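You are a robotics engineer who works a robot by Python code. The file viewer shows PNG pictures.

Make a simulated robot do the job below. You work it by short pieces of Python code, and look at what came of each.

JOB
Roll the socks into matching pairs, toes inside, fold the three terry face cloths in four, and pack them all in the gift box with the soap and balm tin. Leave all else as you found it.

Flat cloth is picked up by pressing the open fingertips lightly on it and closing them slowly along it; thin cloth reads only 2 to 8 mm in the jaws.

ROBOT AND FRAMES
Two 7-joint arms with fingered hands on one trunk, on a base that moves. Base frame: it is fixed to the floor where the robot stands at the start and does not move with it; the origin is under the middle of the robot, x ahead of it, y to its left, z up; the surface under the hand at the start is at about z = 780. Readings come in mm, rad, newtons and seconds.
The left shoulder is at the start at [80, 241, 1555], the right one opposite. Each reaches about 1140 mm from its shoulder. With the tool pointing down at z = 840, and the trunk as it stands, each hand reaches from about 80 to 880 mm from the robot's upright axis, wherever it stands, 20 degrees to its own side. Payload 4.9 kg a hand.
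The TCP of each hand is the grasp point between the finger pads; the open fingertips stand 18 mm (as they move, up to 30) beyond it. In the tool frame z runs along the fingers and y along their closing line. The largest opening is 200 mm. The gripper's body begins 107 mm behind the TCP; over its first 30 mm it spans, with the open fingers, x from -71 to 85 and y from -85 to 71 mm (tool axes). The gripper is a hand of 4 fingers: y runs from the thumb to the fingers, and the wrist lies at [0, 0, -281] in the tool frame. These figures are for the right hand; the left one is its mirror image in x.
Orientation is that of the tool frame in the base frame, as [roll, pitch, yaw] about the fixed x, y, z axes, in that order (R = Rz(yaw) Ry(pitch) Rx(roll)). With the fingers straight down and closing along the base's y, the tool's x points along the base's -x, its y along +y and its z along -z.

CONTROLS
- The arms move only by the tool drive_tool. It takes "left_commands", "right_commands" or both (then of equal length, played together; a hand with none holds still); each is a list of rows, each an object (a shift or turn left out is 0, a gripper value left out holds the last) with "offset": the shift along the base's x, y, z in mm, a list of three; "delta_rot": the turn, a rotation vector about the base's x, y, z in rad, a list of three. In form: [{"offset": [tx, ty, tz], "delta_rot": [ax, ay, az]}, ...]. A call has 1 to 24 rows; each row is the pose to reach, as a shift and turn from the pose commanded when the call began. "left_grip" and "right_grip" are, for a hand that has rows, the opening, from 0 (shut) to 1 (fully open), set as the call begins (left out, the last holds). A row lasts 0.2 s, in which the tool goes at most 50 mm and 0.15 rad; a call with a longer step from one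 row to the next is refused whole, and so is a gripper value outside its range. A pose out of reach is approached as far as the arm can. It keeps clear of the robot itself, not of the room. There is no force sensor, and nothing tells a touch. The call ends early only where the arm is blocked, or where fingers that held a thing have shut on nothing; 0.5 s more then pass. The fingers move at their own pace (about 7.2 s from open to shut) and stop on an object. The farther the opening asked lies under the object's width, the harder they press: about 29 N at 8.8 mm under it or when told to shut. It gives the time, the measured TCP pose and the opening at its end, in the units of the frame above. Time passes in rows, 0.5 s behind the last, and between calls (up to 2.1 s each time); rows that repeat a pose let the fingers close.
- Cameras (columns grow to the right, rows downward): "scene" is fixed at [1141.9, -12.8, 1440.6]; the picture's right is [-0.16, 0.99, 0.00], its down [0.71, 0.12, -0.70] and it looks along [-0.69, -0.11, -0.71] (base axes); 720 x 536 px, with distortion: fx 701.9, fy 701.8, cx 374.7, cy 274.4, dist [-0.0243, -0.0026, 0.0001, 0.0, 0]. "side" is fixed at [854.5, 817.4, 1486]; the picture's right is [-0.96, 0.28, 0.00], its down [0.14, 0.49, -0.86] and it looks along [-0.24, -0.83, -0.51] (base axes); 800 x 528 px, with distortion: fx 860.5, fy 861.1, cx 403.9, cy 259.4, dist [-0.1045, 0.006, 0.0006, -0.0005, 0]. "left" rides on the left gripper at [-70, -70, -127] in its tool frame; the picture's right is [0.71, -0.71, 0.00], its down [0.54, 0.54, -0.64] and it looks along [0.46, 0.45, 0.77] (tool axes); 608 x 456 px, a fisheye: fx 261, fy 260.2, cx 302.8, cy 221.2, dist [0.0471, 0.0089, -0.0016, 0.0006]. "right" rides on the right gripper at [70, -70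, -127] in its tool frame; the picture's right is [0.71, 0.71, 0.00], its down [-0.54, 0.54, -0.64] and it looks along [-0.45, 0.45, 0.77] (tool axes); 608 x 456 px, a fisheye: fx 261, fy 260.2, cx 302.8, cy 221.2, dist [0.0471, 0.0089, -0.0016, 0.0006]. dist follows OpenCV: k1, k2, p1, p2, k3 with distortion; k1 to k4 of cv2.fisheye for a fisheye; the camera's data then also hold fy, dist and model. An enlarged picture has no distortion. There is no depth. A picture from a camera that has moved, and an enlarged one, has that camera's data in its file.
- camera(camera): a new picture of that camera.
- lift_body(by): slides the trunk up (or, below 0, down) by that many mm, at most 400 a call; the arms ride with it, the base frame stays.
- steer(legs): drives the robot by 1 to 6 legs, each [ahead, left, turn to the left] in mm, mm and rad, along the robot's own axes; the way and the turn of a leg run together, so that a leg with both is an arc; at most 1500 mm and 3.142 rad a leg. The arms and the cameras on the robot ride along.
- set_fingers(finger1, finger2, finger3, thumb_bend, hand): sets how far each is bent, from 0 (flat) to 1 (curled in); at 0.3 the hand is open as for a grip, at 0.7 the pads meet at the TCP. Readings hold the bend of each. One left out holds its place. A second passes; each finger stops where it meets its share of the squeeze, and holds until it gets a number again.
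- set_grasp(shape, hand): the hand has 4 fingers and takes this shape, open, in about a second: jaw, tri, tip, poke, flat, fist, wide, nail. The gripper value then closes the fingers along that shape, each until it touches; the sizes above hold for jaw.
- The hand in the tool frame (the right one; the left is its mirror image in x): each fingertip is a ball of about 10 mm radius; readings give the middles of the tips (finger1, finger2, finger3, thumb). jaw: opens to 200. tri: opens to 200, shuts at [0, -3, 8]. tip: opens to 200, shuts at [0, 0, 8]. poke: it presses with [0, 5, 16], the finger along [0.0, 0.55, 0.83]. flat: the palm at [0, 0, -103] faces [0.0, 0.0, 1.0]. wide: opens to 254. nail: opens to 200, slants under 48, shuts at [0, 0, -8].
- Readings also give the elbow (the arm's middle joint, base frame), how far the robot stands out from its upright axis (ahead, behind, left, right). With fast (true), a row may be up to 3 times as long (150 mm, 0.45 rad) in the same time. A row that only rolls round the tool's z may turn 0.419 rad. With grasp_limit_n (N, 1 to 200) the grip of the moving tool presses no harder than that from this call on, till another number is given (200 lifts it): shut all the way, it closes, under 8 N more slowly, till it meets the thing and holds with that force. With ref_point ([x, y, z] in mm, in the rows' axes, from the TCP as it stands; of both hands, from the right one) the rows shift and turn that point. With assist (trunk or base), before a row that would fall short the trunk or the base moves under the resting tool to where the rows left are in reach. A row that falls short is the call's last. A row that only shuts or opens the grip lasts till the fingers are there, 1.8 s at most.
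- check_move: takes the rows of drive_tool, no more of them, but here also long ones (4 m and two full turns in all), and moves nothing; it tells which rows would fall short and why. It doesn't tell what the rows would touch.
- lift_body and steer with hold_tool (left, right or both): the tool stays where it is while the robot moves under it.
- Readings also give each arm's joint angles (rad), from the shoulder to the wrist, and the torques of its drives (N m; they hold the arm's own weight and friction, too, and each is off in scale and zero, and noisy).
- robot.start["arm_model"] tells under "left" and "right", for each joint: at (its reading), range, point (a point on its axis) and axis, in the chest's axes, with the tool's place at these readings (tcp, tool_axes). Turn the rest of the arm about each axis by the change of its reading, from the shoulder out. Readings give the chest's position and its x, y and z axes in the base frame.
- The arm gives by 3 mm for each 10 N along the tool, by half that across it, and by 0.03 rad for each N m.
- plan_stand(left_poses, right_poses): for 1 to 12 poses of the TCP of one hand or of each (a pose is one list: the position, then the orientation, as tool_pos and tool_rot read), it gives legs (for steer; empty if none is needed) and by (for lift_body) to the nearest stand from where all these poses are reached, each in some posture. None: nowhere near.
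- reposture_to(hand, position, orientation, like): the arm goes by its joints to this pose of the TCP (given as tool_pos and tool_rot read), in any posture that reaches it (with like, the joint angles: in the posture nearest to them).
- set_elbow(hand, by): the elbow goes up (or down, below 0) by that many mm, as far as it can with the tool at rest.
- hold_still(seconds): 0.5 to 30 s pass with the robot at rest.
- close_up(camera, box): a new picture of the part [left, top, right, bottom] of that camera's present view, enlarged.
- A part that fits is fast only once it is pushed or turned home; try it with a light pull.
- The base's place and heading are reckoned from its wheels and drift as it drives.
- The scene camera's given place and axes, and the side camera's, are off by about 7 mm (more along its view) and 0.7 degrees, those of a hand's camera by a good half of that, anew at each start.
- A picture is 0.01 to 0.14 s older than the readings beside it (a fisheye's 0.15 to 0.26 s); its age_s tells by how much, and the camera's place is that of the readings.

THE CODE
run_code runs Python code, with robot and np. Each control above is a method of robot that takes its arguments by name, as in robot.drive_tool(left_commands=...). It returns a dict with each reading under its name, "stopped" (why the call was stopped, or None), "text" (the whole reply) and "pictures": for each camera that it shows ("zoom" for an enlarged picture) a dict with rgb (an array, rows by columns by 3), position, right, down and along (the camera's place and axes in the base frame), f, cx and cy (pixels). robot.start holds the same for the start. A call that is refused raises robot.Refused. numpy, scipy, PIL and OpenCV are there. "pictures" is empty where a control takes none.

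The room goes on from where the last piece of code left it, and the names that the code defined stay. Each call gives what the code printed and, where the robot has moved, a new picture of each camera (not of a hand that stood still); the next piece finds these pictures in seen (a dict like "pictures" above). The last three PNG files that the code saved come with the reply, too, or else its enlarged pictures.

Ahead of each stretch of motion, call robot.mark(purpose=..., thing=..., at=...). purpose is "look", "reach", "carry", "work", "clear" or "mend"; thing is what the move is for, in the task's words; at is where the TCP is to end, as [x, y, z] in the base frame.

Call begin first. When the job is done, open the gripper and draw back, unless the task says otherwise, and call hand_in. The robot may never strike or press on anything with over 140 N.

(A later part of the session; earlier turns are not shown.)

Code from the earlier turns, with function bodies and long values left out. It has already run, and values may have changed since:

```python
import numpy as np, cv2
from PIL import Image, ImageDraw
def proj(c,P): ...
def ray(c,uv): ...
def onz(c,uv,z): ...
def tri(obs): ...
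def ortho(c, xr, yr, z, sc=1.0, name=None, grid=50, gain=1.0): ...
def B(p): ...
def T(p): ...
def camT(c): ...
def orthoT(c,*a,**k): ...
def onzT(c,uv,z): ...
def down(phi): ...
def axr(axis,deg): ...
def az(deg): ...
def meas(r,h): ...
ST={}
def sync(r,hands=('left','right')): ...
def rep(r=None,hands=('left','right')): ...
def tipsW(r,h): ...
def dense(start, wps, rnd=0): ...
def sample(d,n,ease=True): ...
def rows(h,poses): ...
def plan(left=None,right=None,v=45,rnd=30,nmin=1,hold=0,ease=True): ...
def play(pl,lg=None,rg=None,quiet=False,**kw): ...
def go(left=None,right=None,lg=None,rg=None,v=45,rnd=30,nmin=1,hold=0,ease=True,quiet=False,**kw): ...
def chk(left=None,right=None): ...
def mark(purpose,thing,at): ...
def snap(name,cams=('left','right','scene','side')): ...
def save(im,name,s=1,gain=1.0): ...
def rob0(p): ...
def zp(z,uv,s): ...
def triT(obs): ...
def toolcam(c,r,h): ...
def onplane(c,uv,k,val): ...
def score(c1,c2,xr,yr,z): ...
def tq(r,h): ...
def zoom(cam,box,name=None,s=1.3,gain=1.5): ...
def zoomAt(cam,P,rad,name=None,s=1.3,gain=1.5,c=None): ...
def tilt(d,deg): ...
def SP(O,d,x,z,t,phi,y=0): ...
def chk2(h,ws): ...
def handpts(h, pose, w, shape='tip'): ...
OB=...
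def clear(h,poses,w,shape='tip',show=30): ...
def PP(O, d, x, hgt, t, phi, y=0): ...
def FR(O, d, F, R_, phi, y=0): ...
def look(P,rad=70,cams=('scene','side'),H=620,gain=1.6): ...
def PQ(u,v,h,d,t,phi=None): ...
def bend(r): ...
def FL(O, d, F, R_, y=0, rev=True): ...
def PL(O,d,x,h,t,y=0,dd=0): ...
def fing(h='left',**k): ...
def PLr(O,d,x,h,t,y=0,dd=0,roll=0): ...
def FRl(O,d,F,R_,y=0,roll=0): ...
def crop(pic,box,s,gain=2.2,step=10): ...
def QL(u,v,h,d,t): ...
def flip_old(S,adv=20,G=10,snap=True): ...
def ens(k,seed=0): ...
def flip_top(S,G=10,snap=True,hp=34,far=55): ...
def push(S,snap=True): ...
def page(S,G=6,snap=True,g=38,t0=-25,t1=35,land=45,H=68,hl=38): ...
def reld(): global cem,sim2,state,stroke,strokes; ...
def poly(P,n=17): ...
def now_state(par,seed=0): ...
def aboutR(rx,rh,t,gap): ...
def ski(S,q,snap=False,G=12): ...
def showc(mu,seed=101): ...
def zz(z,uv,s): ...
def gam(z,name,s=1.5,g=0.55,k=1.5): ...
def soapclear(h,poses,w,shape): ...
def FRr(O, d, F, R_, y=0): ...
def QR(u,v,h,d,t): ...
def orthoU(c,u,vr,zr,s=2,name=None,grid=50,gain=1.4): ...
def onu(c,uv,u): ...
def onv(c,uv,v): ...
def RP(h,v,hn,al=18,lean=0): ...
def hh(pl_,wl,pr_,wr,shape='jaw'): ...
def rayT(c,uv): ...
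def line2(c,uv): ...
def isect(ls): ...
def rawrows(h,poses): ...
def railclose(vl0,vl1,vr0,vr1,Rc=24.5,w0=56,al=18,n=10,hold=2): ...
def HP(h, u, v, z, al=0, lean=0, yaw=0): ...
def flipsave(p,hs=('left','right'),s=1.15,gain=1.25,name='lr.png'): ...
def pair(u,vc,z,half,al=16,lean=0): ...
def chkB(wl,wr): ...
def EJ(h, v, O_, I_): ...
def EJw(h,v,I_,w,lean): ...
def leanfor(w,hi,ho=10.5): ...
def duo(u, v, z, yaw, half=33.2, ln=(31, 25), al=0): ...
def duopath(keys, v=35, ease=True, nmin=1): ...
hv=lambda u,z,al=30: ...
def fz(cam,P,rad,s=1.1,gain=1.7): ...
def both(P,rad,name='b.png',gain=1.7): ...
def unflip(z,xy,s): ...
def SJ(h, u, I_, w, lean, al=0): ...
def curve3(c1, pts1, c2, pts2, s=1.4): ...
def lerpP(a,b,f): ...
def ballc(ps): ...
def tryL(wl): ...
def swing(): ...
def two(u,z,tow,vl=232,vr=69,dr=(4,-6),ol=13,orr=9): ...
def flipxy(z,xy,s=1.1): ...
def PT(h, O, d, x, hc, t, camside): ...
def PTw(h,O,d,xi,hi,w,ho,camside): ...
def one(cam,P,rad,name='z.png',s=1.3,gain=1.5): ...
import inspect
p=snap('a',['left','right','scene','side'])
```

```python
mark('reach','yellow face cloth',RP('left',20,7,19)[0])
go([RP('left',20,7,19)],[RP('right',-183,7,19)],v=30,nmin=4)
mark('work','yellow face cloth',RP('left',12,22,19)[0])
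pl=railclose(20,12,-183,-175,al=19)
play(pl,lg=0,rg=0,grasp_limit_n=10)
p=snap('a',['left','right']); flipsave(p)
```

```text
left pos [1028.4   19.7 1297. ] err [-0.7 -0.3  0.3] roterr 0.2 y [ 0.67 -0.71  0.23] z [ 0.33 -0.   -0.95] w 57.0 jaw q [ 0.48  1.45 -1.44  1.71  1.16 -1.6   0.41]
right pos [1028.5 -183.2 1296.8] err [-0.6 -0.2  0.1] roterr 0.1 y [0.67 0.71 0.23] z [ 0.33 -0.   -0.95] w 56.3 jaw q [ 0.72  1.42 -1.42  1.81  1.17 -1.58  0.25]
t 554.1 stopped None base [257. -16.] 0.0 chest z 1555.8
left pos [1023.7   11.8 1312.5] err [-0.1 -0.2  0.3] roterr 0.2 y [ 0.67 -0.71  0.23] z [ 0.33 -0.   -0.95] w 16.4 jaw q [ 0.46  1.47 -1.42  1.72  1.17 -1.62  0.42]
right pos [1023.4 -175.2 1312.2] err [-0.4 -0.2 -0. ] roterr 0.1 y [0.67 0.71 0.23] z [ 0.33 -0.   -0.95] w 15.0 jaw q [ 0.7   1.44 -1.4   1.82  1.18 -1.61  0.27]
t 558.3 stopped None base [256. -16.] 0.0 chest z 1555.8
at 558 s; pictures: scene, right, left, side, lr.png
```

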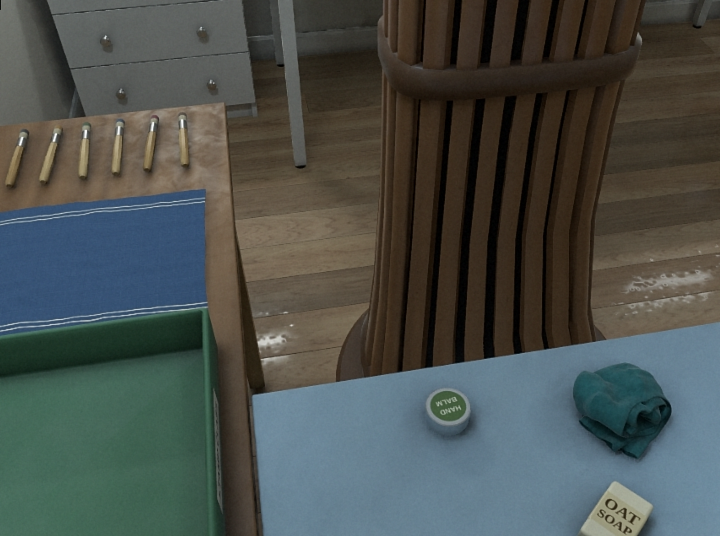

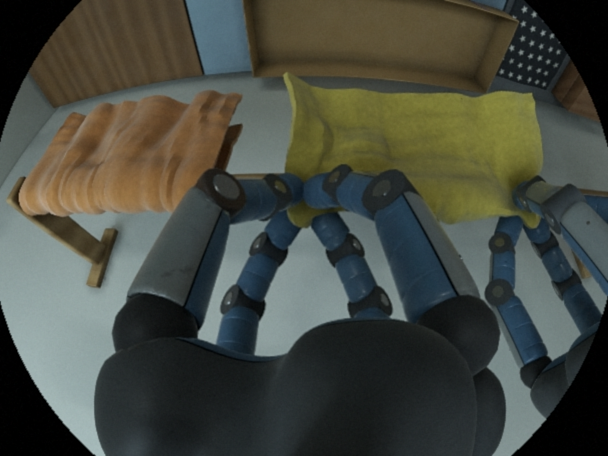

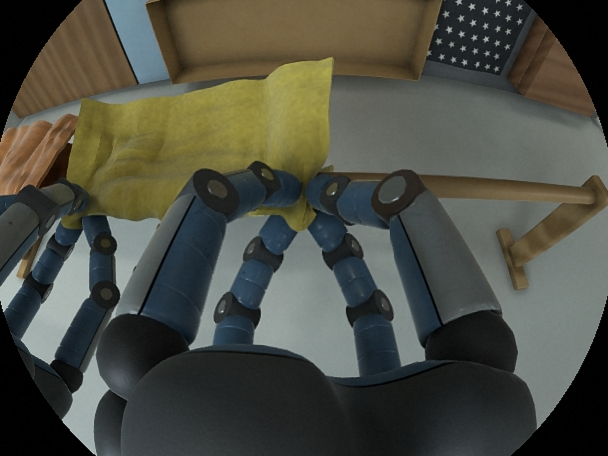

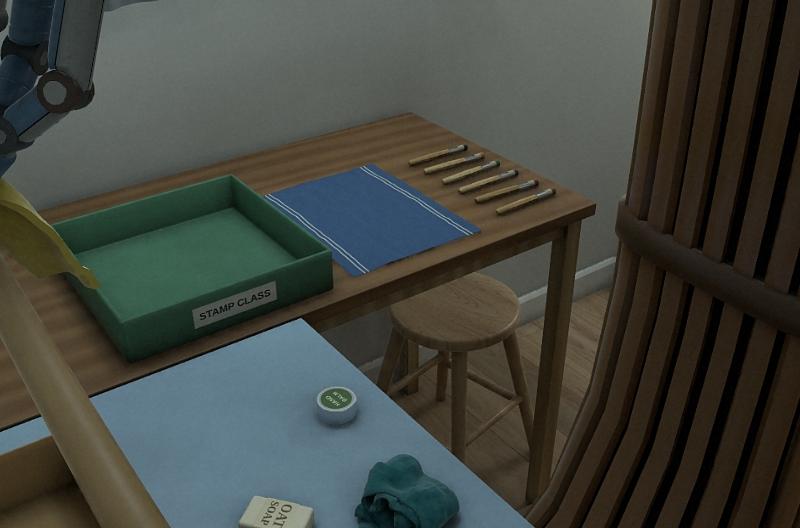

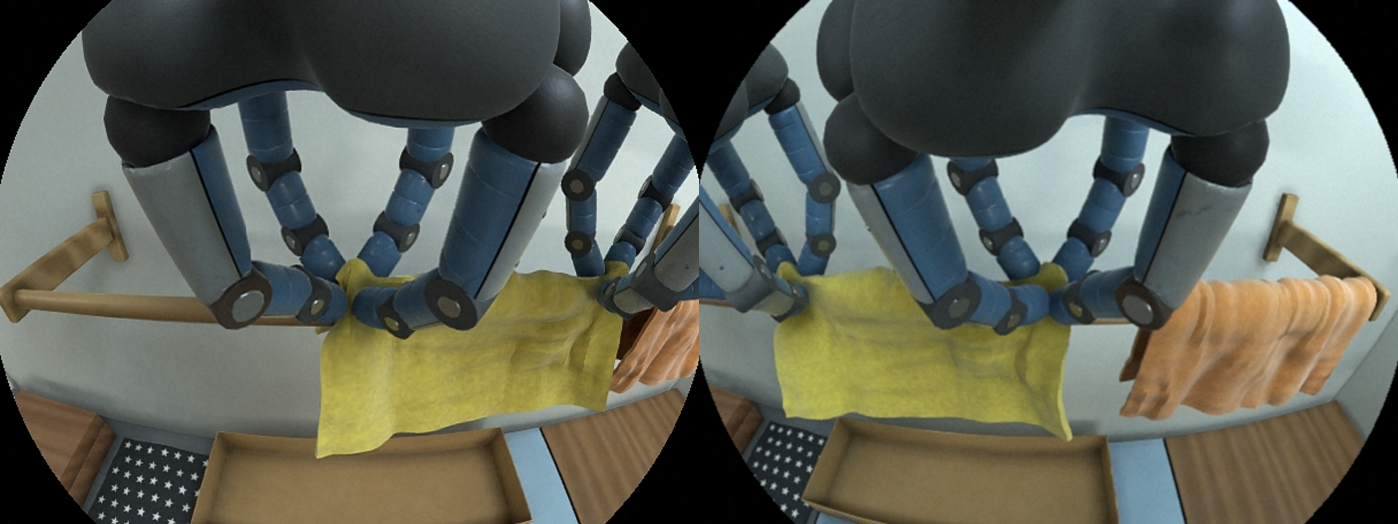

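```python
def ballc(h): 
    P_,R_=ST[h]; return P_+8*R_.apply([0,0,1])
cl,cr=ballc('left'),ballc('right'); print(cl,cr)
half=(cl[1]-cr[1])/2; vc=(cl[1]+cr[1])/2
keys=[(cl[0],vc,cl[2],0,half,0,0,19),
      (1024,vc,1370,0,half+1,0,0,19),
      (1012,vc,1435,0,half+2,0,0,19),
      (950,vc,1452,0,half+2,0,0,19),
      (870,vc-25,1400,8,half+2,2,1,15)]
pl1=duopath(keys,v=30)
print(len(pl1['left']))
keys2=[keys[-1],(800,-200,1250,40,half+2,8,3,8),(755,-350,1080,78,half+2,10,5,2),(745,-425,975,90,half+2,10,5,0)]
pl2=duopath(keys2,v=36)
print(len(pl2['left']))
keys3=[keys2[-1],(745,-425,910,90,half+2,10,5,-6),(745,-393,880,90,half+2,10,5,-12),(745,-352,846,90,half+2,10,5,-18),(745,-318,818,90,half+2,10,5,-22),(745,-297,803,90,half+2,10,5,-24)]
pl3=duopath(keys3,v=20)
L=pl1['left']+pl2['left']+pl3['left']; R_=pl1['right']+pl2['right']+pl3['right']
idx=np.linspace(0,len(L)-1,22).astype(int)
chkB([L[i] for i in idx],[R_[i] for i in idx])
print(min(hh(a,15,b,15) for a,b in zip(L,R_)), hh(L[-1],56,R_[-1],56))
print(OB)
clear('left',pl2['left']+pl3['left'],15,'jaw'); clear('right',pl2['right']+pl3['right'],15,'jaw')
clear('left',pl3['left'][-1:],56,'jaw'); clear('right',pl3['right'][-1:],56,'jaw'); print(soapclear('right',pl3['right'],56,'jaw'))
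```

```text
[1026.3630149   12.        1304.6794152] [1026.3630149 -175.        1304.6794152]
11
18
['every row is in reach']
53.3 76.6
{'green': ([518, -800, 780], [850, -473, 852]), 'boxF': ([966, -288, 780], [971, 278, 862]), 'boxB': ([1165, -288, 780], [1200, 278, 862]), 'boxR': ([966, -288, 780], [1170, -283, 862]), 'boxL': ([966, 273, 780], [1170, 278, 862]), 'sewing': ([860, 570, 780], [1150, 870, 900]), 'wall': ([1188, -1000, 0], [1300, 1500, 2500]), 'purple': ([676, 125, 780], [778, 222, 828]), 'teal': ([638, -92, 780], [738, 8, 832]), 'cloths': ([1003, -470, 1160], [1060, 42, 1305]), 'rod': ([1020, -500, 1265], [1190, 340, 1300]), 'pink': ([805, 135, 780], [935, 268, 812])}
clear {'tin': (1.2, 30, 1), 'table': (5.5, 30, 0)}
clear {'table': (6.5, 30, 2)}
clear {'tin': (-2.6, 0, 1), 'table': (-2.7, 0, 0)}
clear {'table': (-0.6, 0, 2)}
76.2
at 559 s; pictures: scene, side
```

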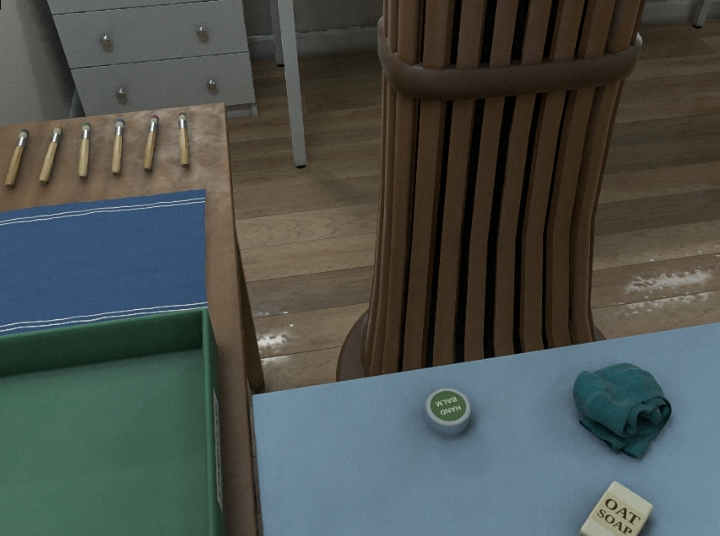

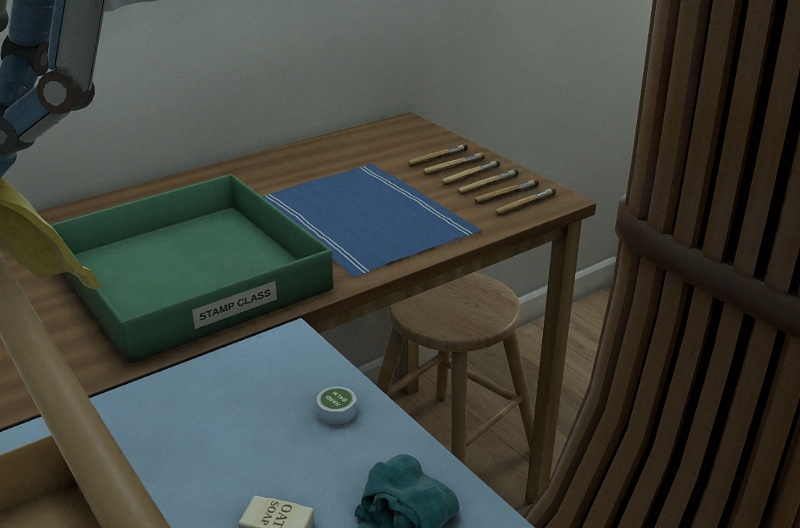

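```python
for uc,ve,ze,al,lnL in [(745,-303,805,-16,4),(745,-303,805,-20,4),(745,-306,804,-18,0),(750,-303,805,-14,4),(740,-303,805,-18,4),(735,-303,805,-18,4)]:
    a,b=duo(uc,ve,ze,90,half+2,(lnL,3),al)
    print(uc,ve,ze,al,lnL); clear('left',[a],15,'jaw'); clear('left',[duo(uc,ve,ze+4,90,half+2,(lnL,3),al)[0]],56,'jaw')
```

```text
745 -303 805 -16 4
clear {'tin': (11.0, 0, 1), 'table': (10.3, 0, 0)}
clear {'tin': (8.3, 0, 1), 'table': (9.3, 0, 0)}
745 -303 805 -20 4
clear {'tin': (8.9, 0, 1), 'table': (9.5, 0, 0)}
clear {'tin': (6.4, 0, 1), 'table': (7.5, 0, 0)}
745 -306 804 -18 0
clear {'tin': (11.9, 0, 1), 'table': (9.7, 0, 0)}
clear {'tin': (9.1, 0, 1), 'table': (9.2, 0, 0)}
750 -303 805 -14 4
clear {'tin': (13.7, 0, 1), 'table': (10.7, 0, 0)}
clear {'tin': (11.8, 0, 1), 'table': (10.2, 0, 0)}
740 -303 805 -18 4
clear {'tin': (8.6, 0, 1), 'table': (9.9, 0, 0)}
clear {'tin': (4.9, 0, 1), 'table': (8.4, 0, 0)}
735 -303 805 -18 4
clear {'tin': (7.8, 0, 1), 'table': (9.9, 0, 0)}
clear {'tin': (2.9, 0, 1), 'table': (8.4, 0, 0)}
at 559 s; pictures: none, as the robot has not moved
```

```python
H2=half+2
keys=[(cl[0],vc,cl[2],0,half,0,0,19),
      (1024,vc,1370,0,half+1,0,0,19),
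      (1012,vc,1435,0,H2,0,0,19),
      (950,vc,1452,0,H2,0,0,19),
      (870,vc-25,1400,8,H2,1,1,15)]
pl1=duopath(keys,v=28)
mark('carry','yellow face cloth',duo(747,-304,804,90,H2,(4,3),-17)[1][0])
play(pl1)
p=snap('a',['left','right']); flipsave(p)
```

```text
left pos [ 854.2  -13.  1407.7] err [-0.4 -0.9 -0. ] roterr 0.1 y [ 0.77 -0.61  0.19] z [ 0.26  0.02 -0.97] w 14.8 jaw q [ 0.48  1.69 -1.36  2.06  1.51 -1.73  0.92]
right pos [ 880.  -202.8 1407.9] err [-1.3 -1.3  0.2] roterr 0.4 y [0.58 0.79 0.2 ] z [ 0.26  0.06 -0.96] w 10.6 jaw q [ 0.9   1.56 -1.25  2.15  1.5  -1.71  0.3 ]
t 562.5 stopped None base [256. -16.] 0.0 chest z 1555.3
at 563 s; pictures: scene, right, left, side, lr.png
```

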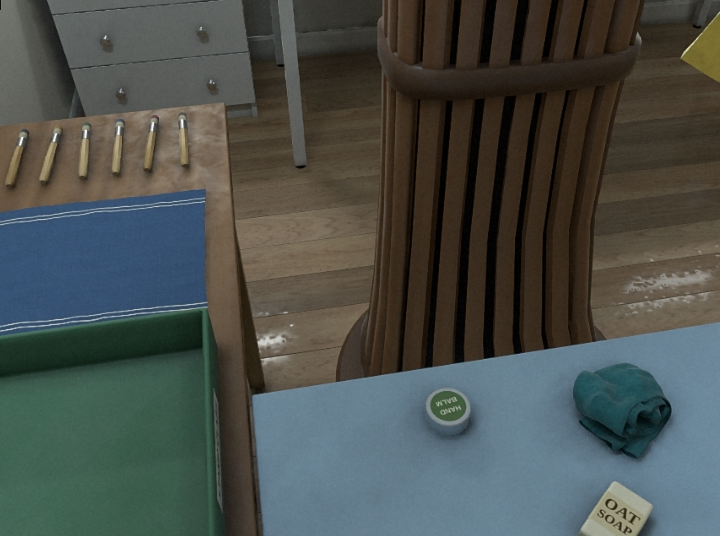

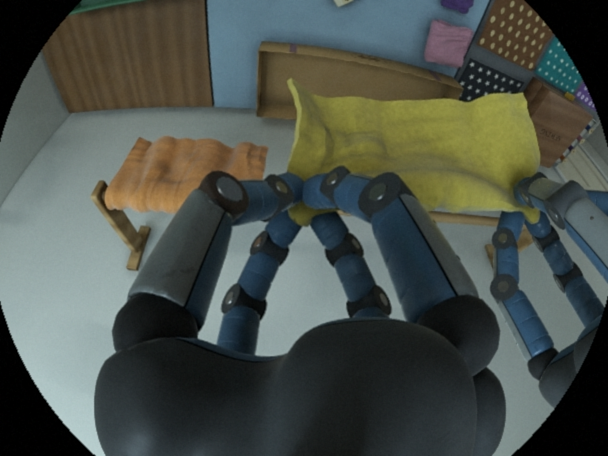

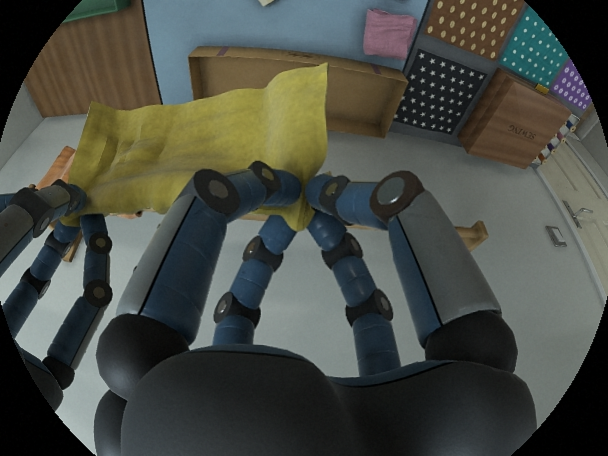

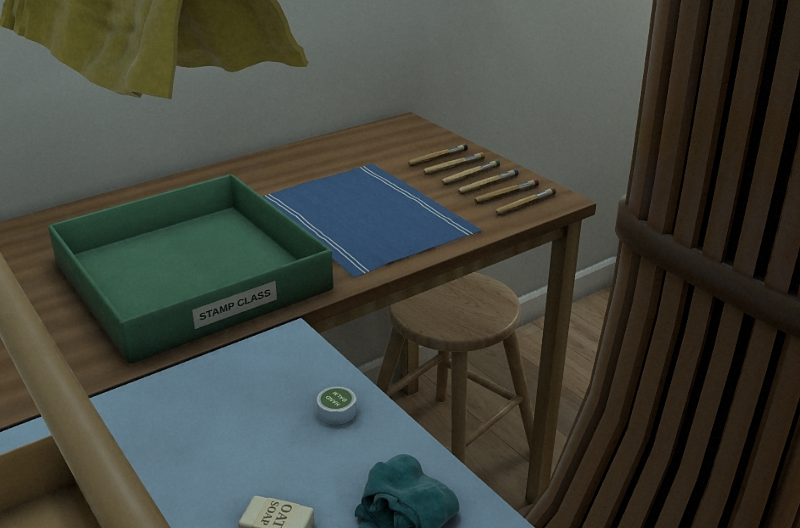

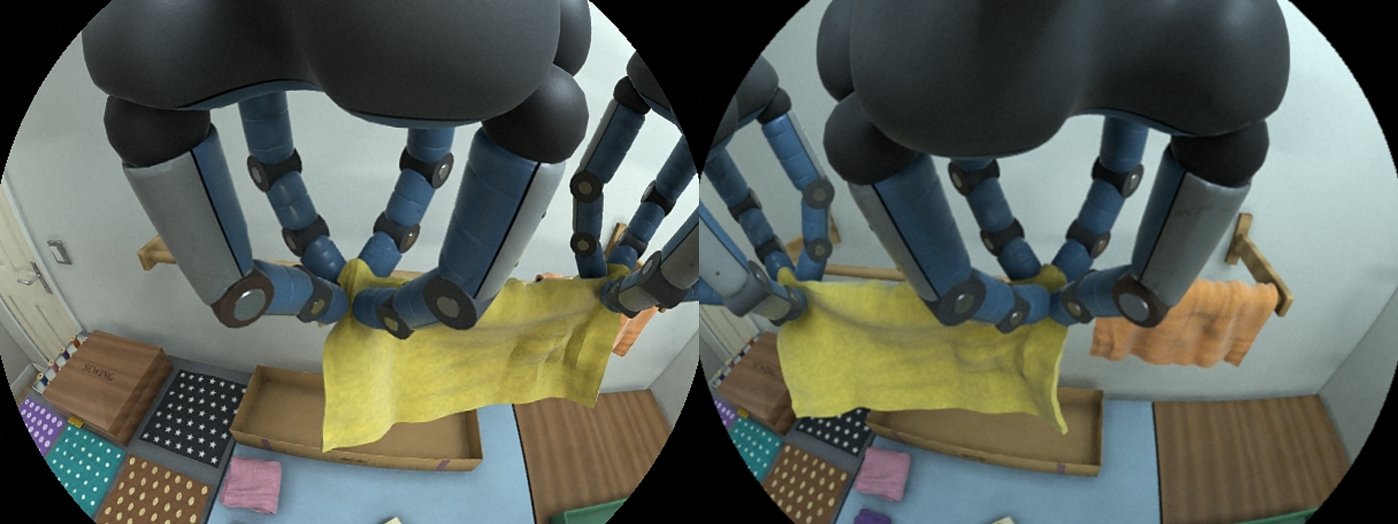

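```python
keys2=[keys[-1],(800,-200,1260,40,H2,4,2,8),(757,-350,1090,78,H2,4,3,2),(747,-430,975,90,H2,4,3,0)]
pl2=duopath(keys2,v=34)
play(pl2)
rep()
p=snap('a',['left','right']); flipsave(p)
look([747,-420,900],150)
```

```text
left pos [ 650.4 -430.2  983.1] err [-0.6 -0.2  0.1] roterr 0.2 y [0.7  0.71 0.05] z [ 0.07  0.   -1.  ] w 14.7 jaw q [-0.56  1.14 -1.61  1.14  1.12 -1.38  2.55]
right pos [ 841.5 -430.3  983.6] err [-1.4 -0.3  0.6] roterr 0.2 y [-0.7   0.71  0.04] z [-0.05  0.   -1.  ] w 9.8 jaw q [ 1.22  1.22 -1.92  1.76  1.18 -1.36 -1.71]
t 568.3 stopped None base [256. -16.] 0.0 chest z 1554.5
left pos [ 650.4 -430.2  983.1] err [-0.6 -0.2  0.1] roterr 0.2 y [0.7  0.71 0.05] z [ 0.07  0.   -1.  ] w 14.7 jaw q [-0.56  1.14 -1.61  1.14  1.12 -1.38  2.55]
right pos [ 841.5 -430.3  983.6] err [-1.4 -0.3  0.6] roterr 0.2 y [-0.7   0.71  0.04] z [-0.05  0.   -1.  ] w 9.8 jaw q [ 1.22  1.22 -1.92  1.76  1.18 -1.36 -1.71]
t 568.3 stopped None base [256. -16.] 0.0 chest z 1554.5
at 569 s; pictures: scene, right, left, side, lr.png, look.png
```

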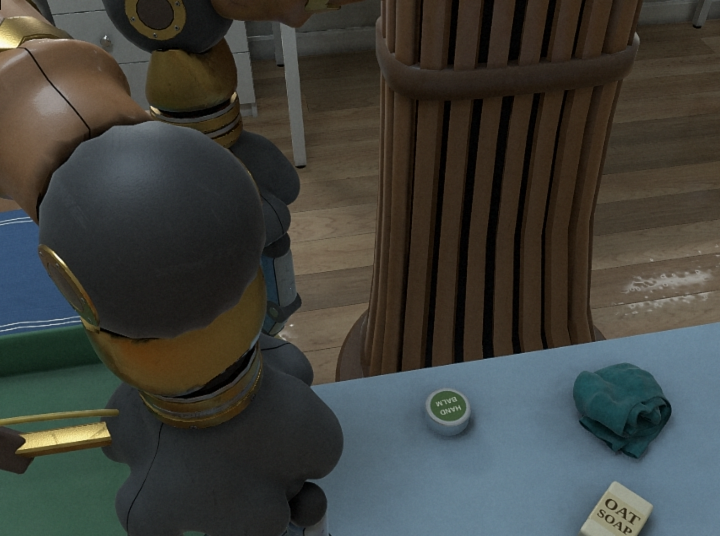

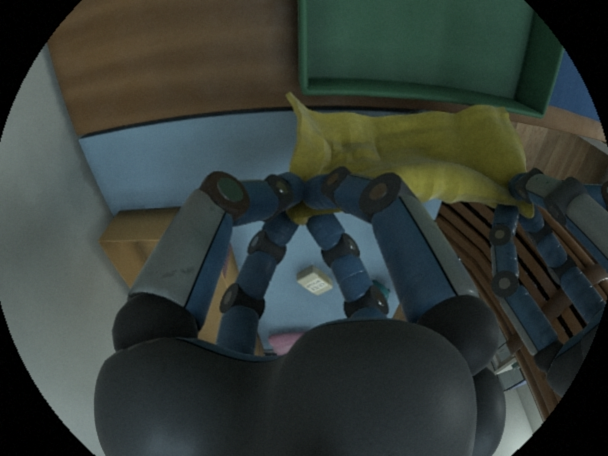

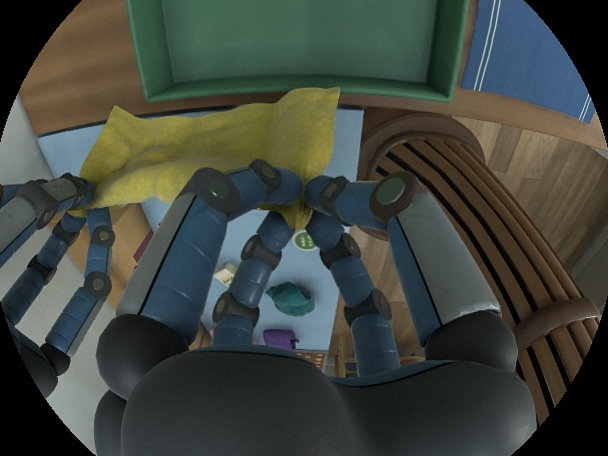

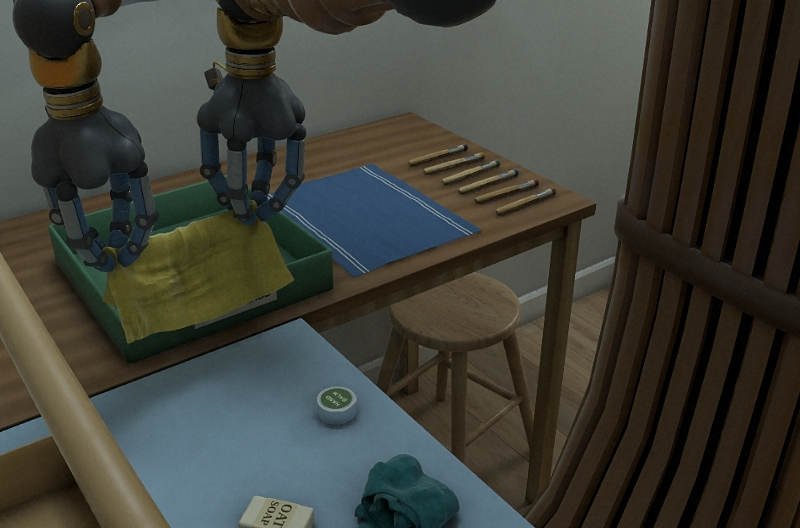

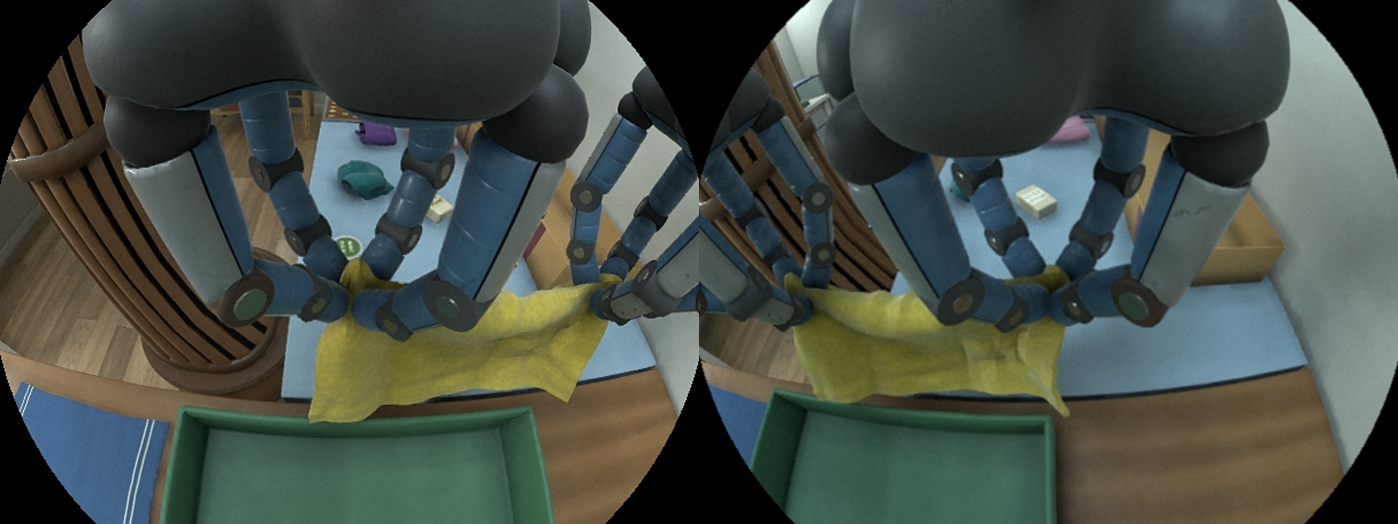

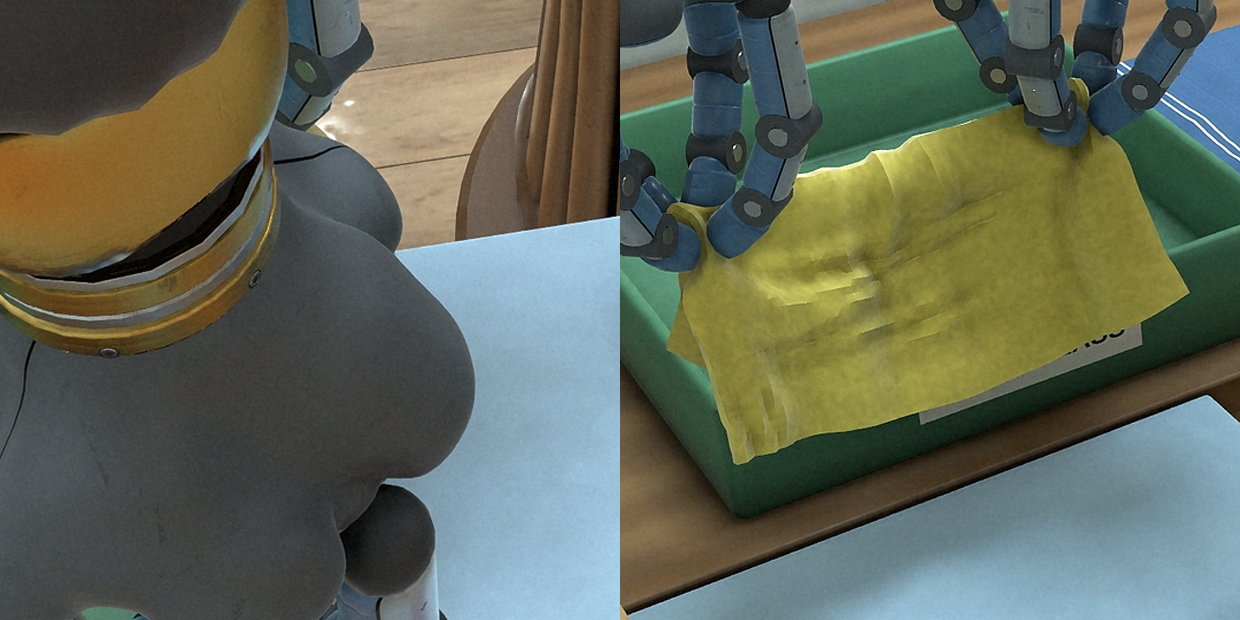

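```python
pl_,pr_=p['left'],p['right']
print('front near',triT([(pl_,(339,88)),(pr_,(503,110))]))
print('front far',triT([(pl_,(115,106)),(pr_,(289,93))]))
sd=seen['side']
for nm,uv,pin in [('back near',(295,281),ballc('left')),('back far',(130,343),ballc('right'))]:
    for v_ in (-440,-420,-400,-380,-360):
        q=onv(sd,uv,v_); print(nm,q.round(0),np.linalg.norm(q-pin).round(0))
```

```text
front near (array([ 628.5, -483.5,  886.2]), array([1.6, 1.6]))
front far (array([ 847.2, -481.8,  888.3]), array([0.5, 0.5]))
back near [ 600. -440.  845.] 140.0
back near [ 611. -420.  859.] 123.0
back near [ 621. -400.  873.] 111.0
back near [ 631. -380.  887.] 103.0
back near [ 642. -360.  901.] 103.0
back far [ 844. -440.  840.] 136.0
back far [ 850. -420.  854.] 122.0
back far [ 855. -400.  868.] 112.0
back far [ 860. -380.  882.] 107.0
back far [ 865. -360.  896.] 108.0
at 569 s; pictures: none, as the robot has not moved
```

```python
keys3=[keys2[-1],(747,-420,938,90,H2,4,3,-3),(747,-415,898,90,H2,4,3,-8),(747,-388,872,90,H2,4,3,-12),(747,-352,842,90,H2,4,3,-15),(747,-322,817,90,H2,4,3,-16),(747,-302,804,90,H2,4,3,-17)]
pl3=duopath(keys3,v=17)
clear('left',pl3['left'],15,'jaw'); clear('right',pl3['right'],15,'jaw')
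play(pl3)
p=snap('a',['left','right']); flipsave(p)
look([747,-350,800],160)
```

```text
clear {'tin': (9.7, 14, 1), 'table': (9.1, 14, 0)}
clear {'table': (9.3, 14, 2)}
left pos [ 650.6 -299.4  812.3] err [-0.4  0.3  0.7] roterr 0.1 y [ 0.7   0.69 -0.16] z [ 0.07 -0.29 -0.95] w 14.7 jaw q [-0.08  0.86 -1.92  1.41  0.72 -0.93  2.62]
right pos [ 841.6 -299.8  812.3] err [-1.3 -0.2  0.7] roterr 0.4 y [-0.71  0.69 -0.16] z [-0.05 -0.28 -0.96] w 9.8 jaw q [ 0.8   0.97 -2.04  1.44  0.83 -1.38 -1.36]
t 573.0 stopped None base [256. -16.] 0.0 chest z 1554.7
at 573 s; pictures: scene, right, left, side, lr.png, look.png
```

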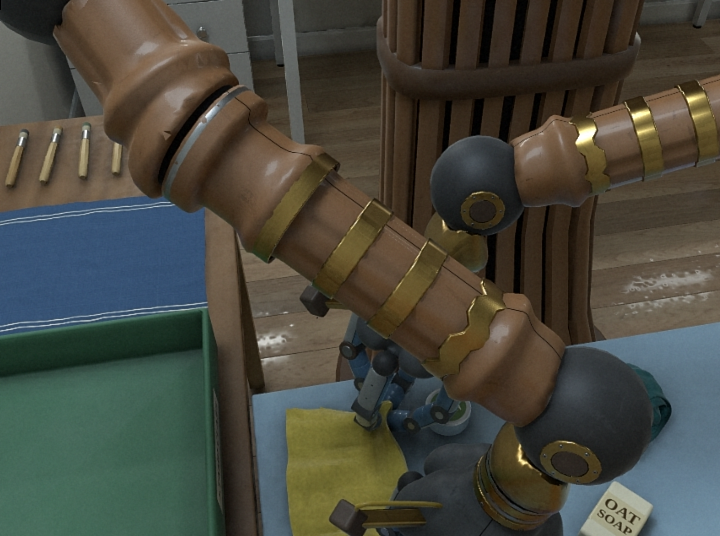

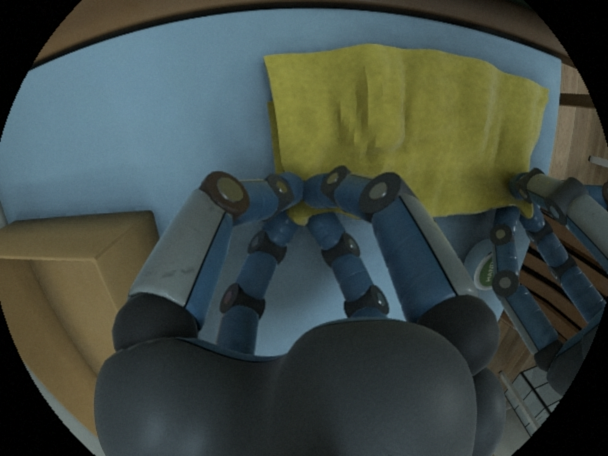

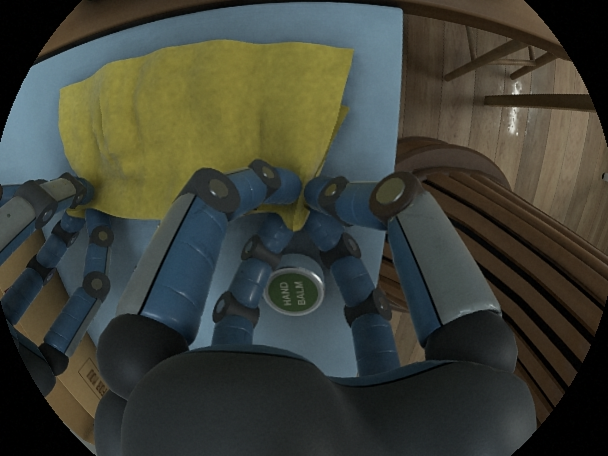

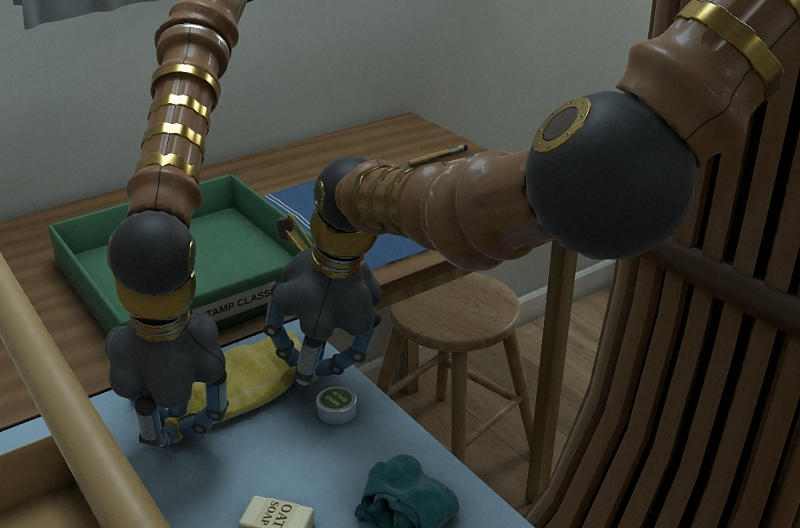

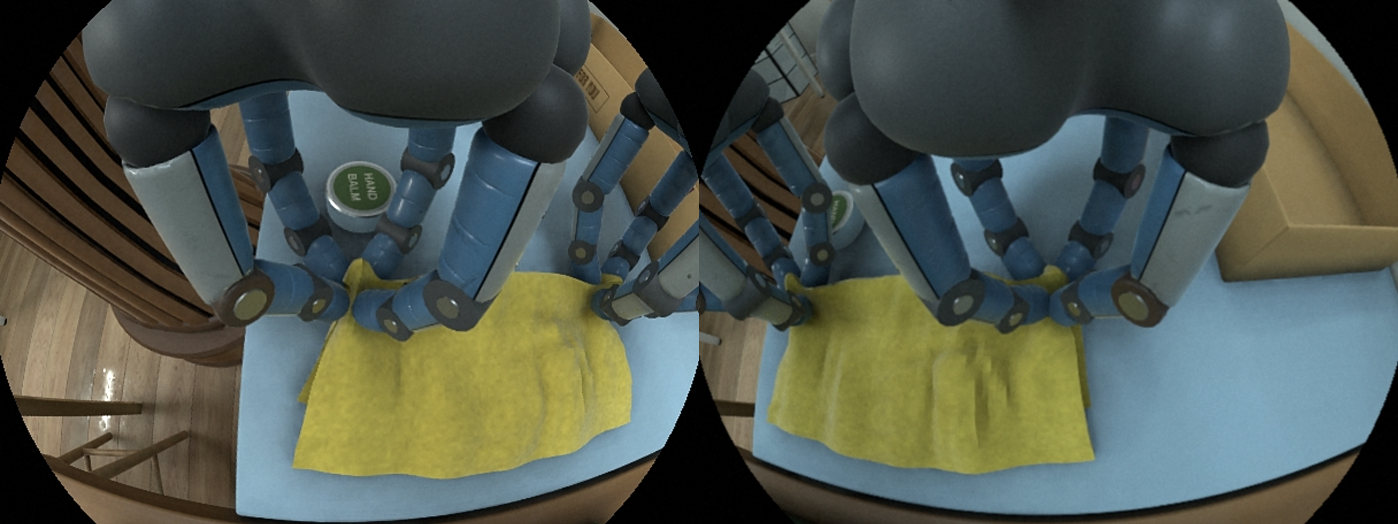

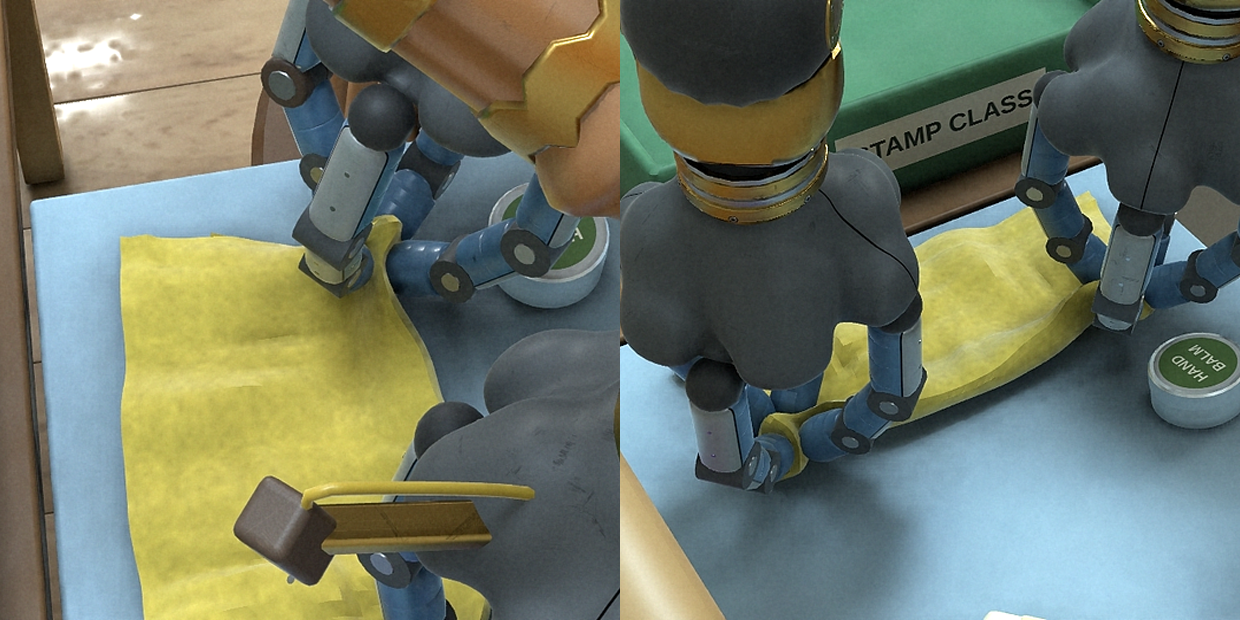

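```python
pl_,pr_=p['left'],p['right']
print('top near',onzT(pl_,(353,48),785).round(0),'top far',onzT(pr_,(264,56),785).round(0), onzT(pl_,(60,88),785).round(0),onzT(pr_,(547,90),785).round(0))
print('low near',onzT(pl_,(348,108),783).round(0),'low far',onzT(pr_,(269,101),783).round(0))
a=orthoT(pl_,(590,900),(-440,-240),785,3,None,50,1.5); b=orthoT(pr_,(590,900),(-440,-240),785,3,None,50,1.5)
Image.fromarray(np.concatenate([a,b],1)).save('o.png')
both([747,-340,790],130)
```

```text
top near [ 624. -402.  785.] top far [ 863. -398.  785.] [ 873. -399.  785.] [ 622. -400.  785.]
low near [ 625. -362.  783.] low far [ 860. -368.  783.]
at 573 s; pictures: o.png, b.png
```

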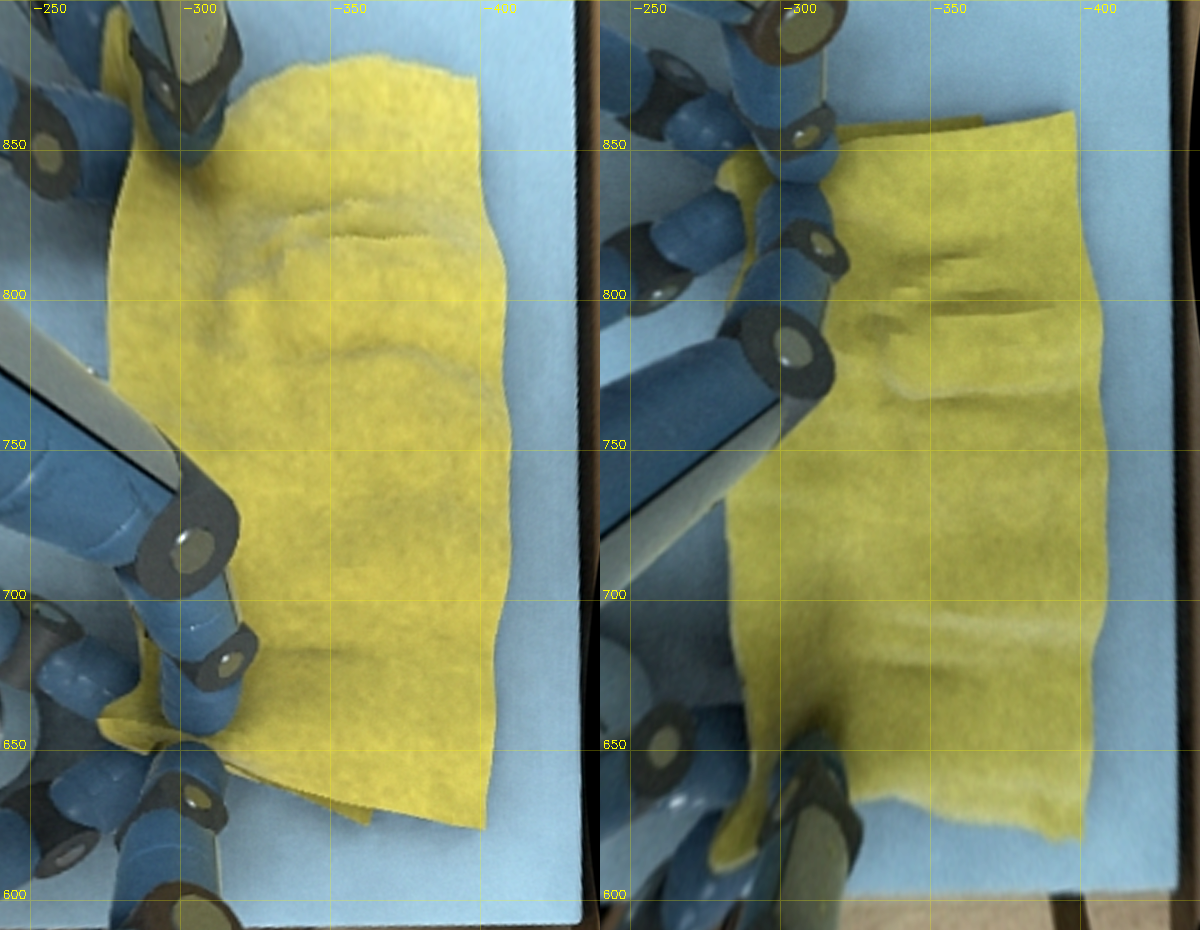

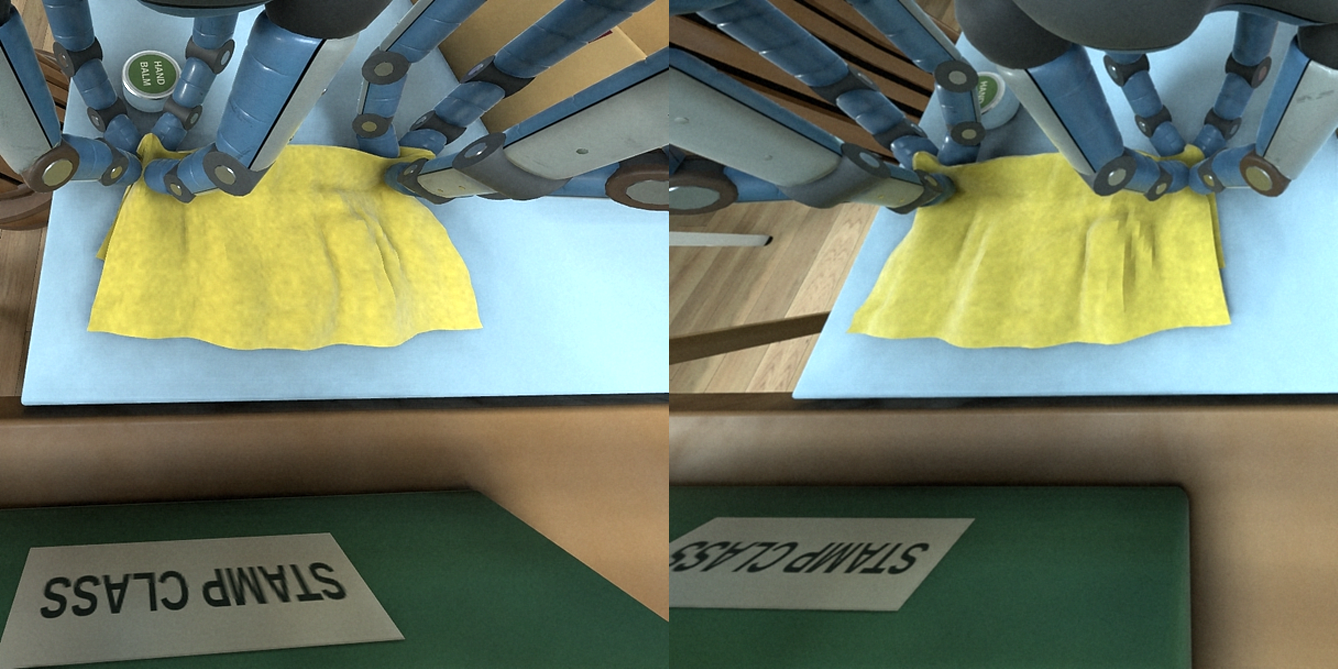

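```python
keys4=[keys3[-1],(747,-298,850,90,H2,4,3,-10),(747,-282,910,90,H2,4,3,6),(747,-262,942,90,H2,4,3,17)]
pl4=duopath(keys4,v=22)
keys5=[keys4[-1],(747,-268,906,90,H2,4,3,20),(747,-300,880,90,H2,4,3,20),(747,-341,846,90,H2,4,3,19),(747,-375,818,90,H2,4,3,17),(747,-396,804,90,H2,4,3,15)]
pl5=duopath(keys5,v=17)
for h in ('left','right'):
    clear(h,pl4[h]+pl5[h],15,'jaw'); clear(h,[duo(747,-396,809,90,H2,(4,3),14)[h=='right']],56,'jaw')
L=pl4['left']+pl5['left']; R_=pl4['right']+pl5['right']; print(len(L))
chkB(L[:24],R_[:24])
```

```text
clear {'green': (4.2, 20, 3), 'tin': (19.7, 0, 1), 'table': (9.5, 20, 3)}
clear {'green': (-0.9, 0, 2), 'table': (10.2, 0, 3)}
clear {'green': (4.9, 20, 0), 'table': (9.7, 20, 3)}
clear {'green': (-1.0, 0, 0), 'table': (10.6, 0, 3)}
21
['left hand would fall short: row 18, 19, 20, 21 (row 18: the arm is stretched; short by 3.0 mm and 0.0 rad; the last pose is in reach with the trunk moved by -50.0 mm; with assist the robot looks for a place from which the rows are in reach)']
at 573 s; pictures: scene, side
```

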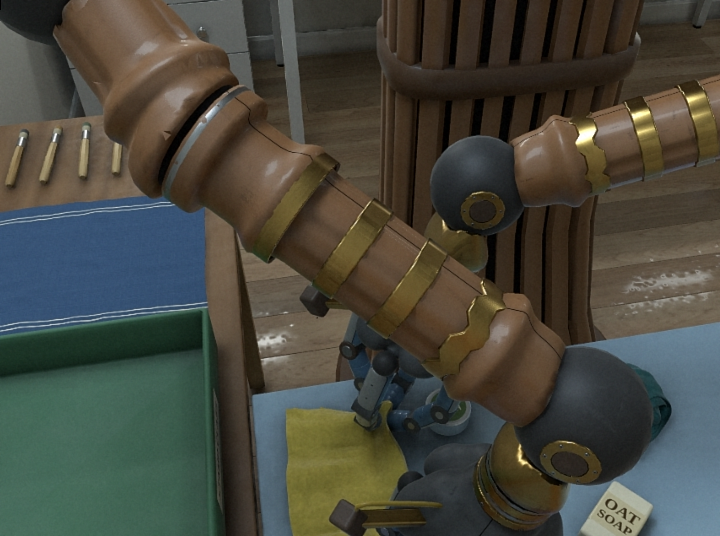

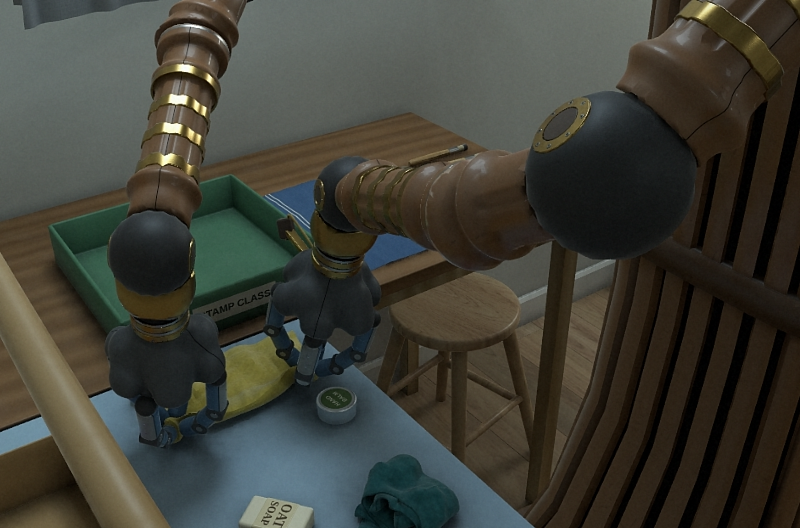

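```python
keys4=[keys3[-1],(747,-298,850,90,H2,4,3,-10),(747,-280,910,90,H2,4,3,6),(747,-258,942,90,H2,4,3,17)]
pl4=duopath(keys4,v=22)
keys5=[keys4[-1],(747,-264,906,90,H2,4,3,20),(747,-296,880,90,H2,4,3,18),(747,-337,846,90,H2,4,3,14),(747,-371,818,90,H2,4,3,10),(747,-392,804,90,H2,4,3,7)]
pl5=duopath(keys5,v=17)
for h in ('left','right'):
    clear(h,pl4[h]+pl5[h],15,'jaw'); clear(h,[duo(747,-391,807,90,H2,(4,3),6)[h=='right']],56,'jaw')
L=pl4['left']+pl5['left']; R_=pl4['right']+pl5['right']; print(len(L))
chkB(L[:24],R_[:24])
```

```text
clear {'green': (17.0, 20, 3), 'tin': (19.9, 0, 1), 'table': (11.1, 20, 3)}
clear {'green': (11.5, 0, 3), 'table': (11.8, 0, 3)}
clear {'green': (17.4, 20, 0), 'table': (11.3, 20, 3)}
clear {'green': (12.9, 0, 0), 'table': (12.3, 0, 3)}
21
['every row is in reach']
at 573 s; pictures: scene, side
```

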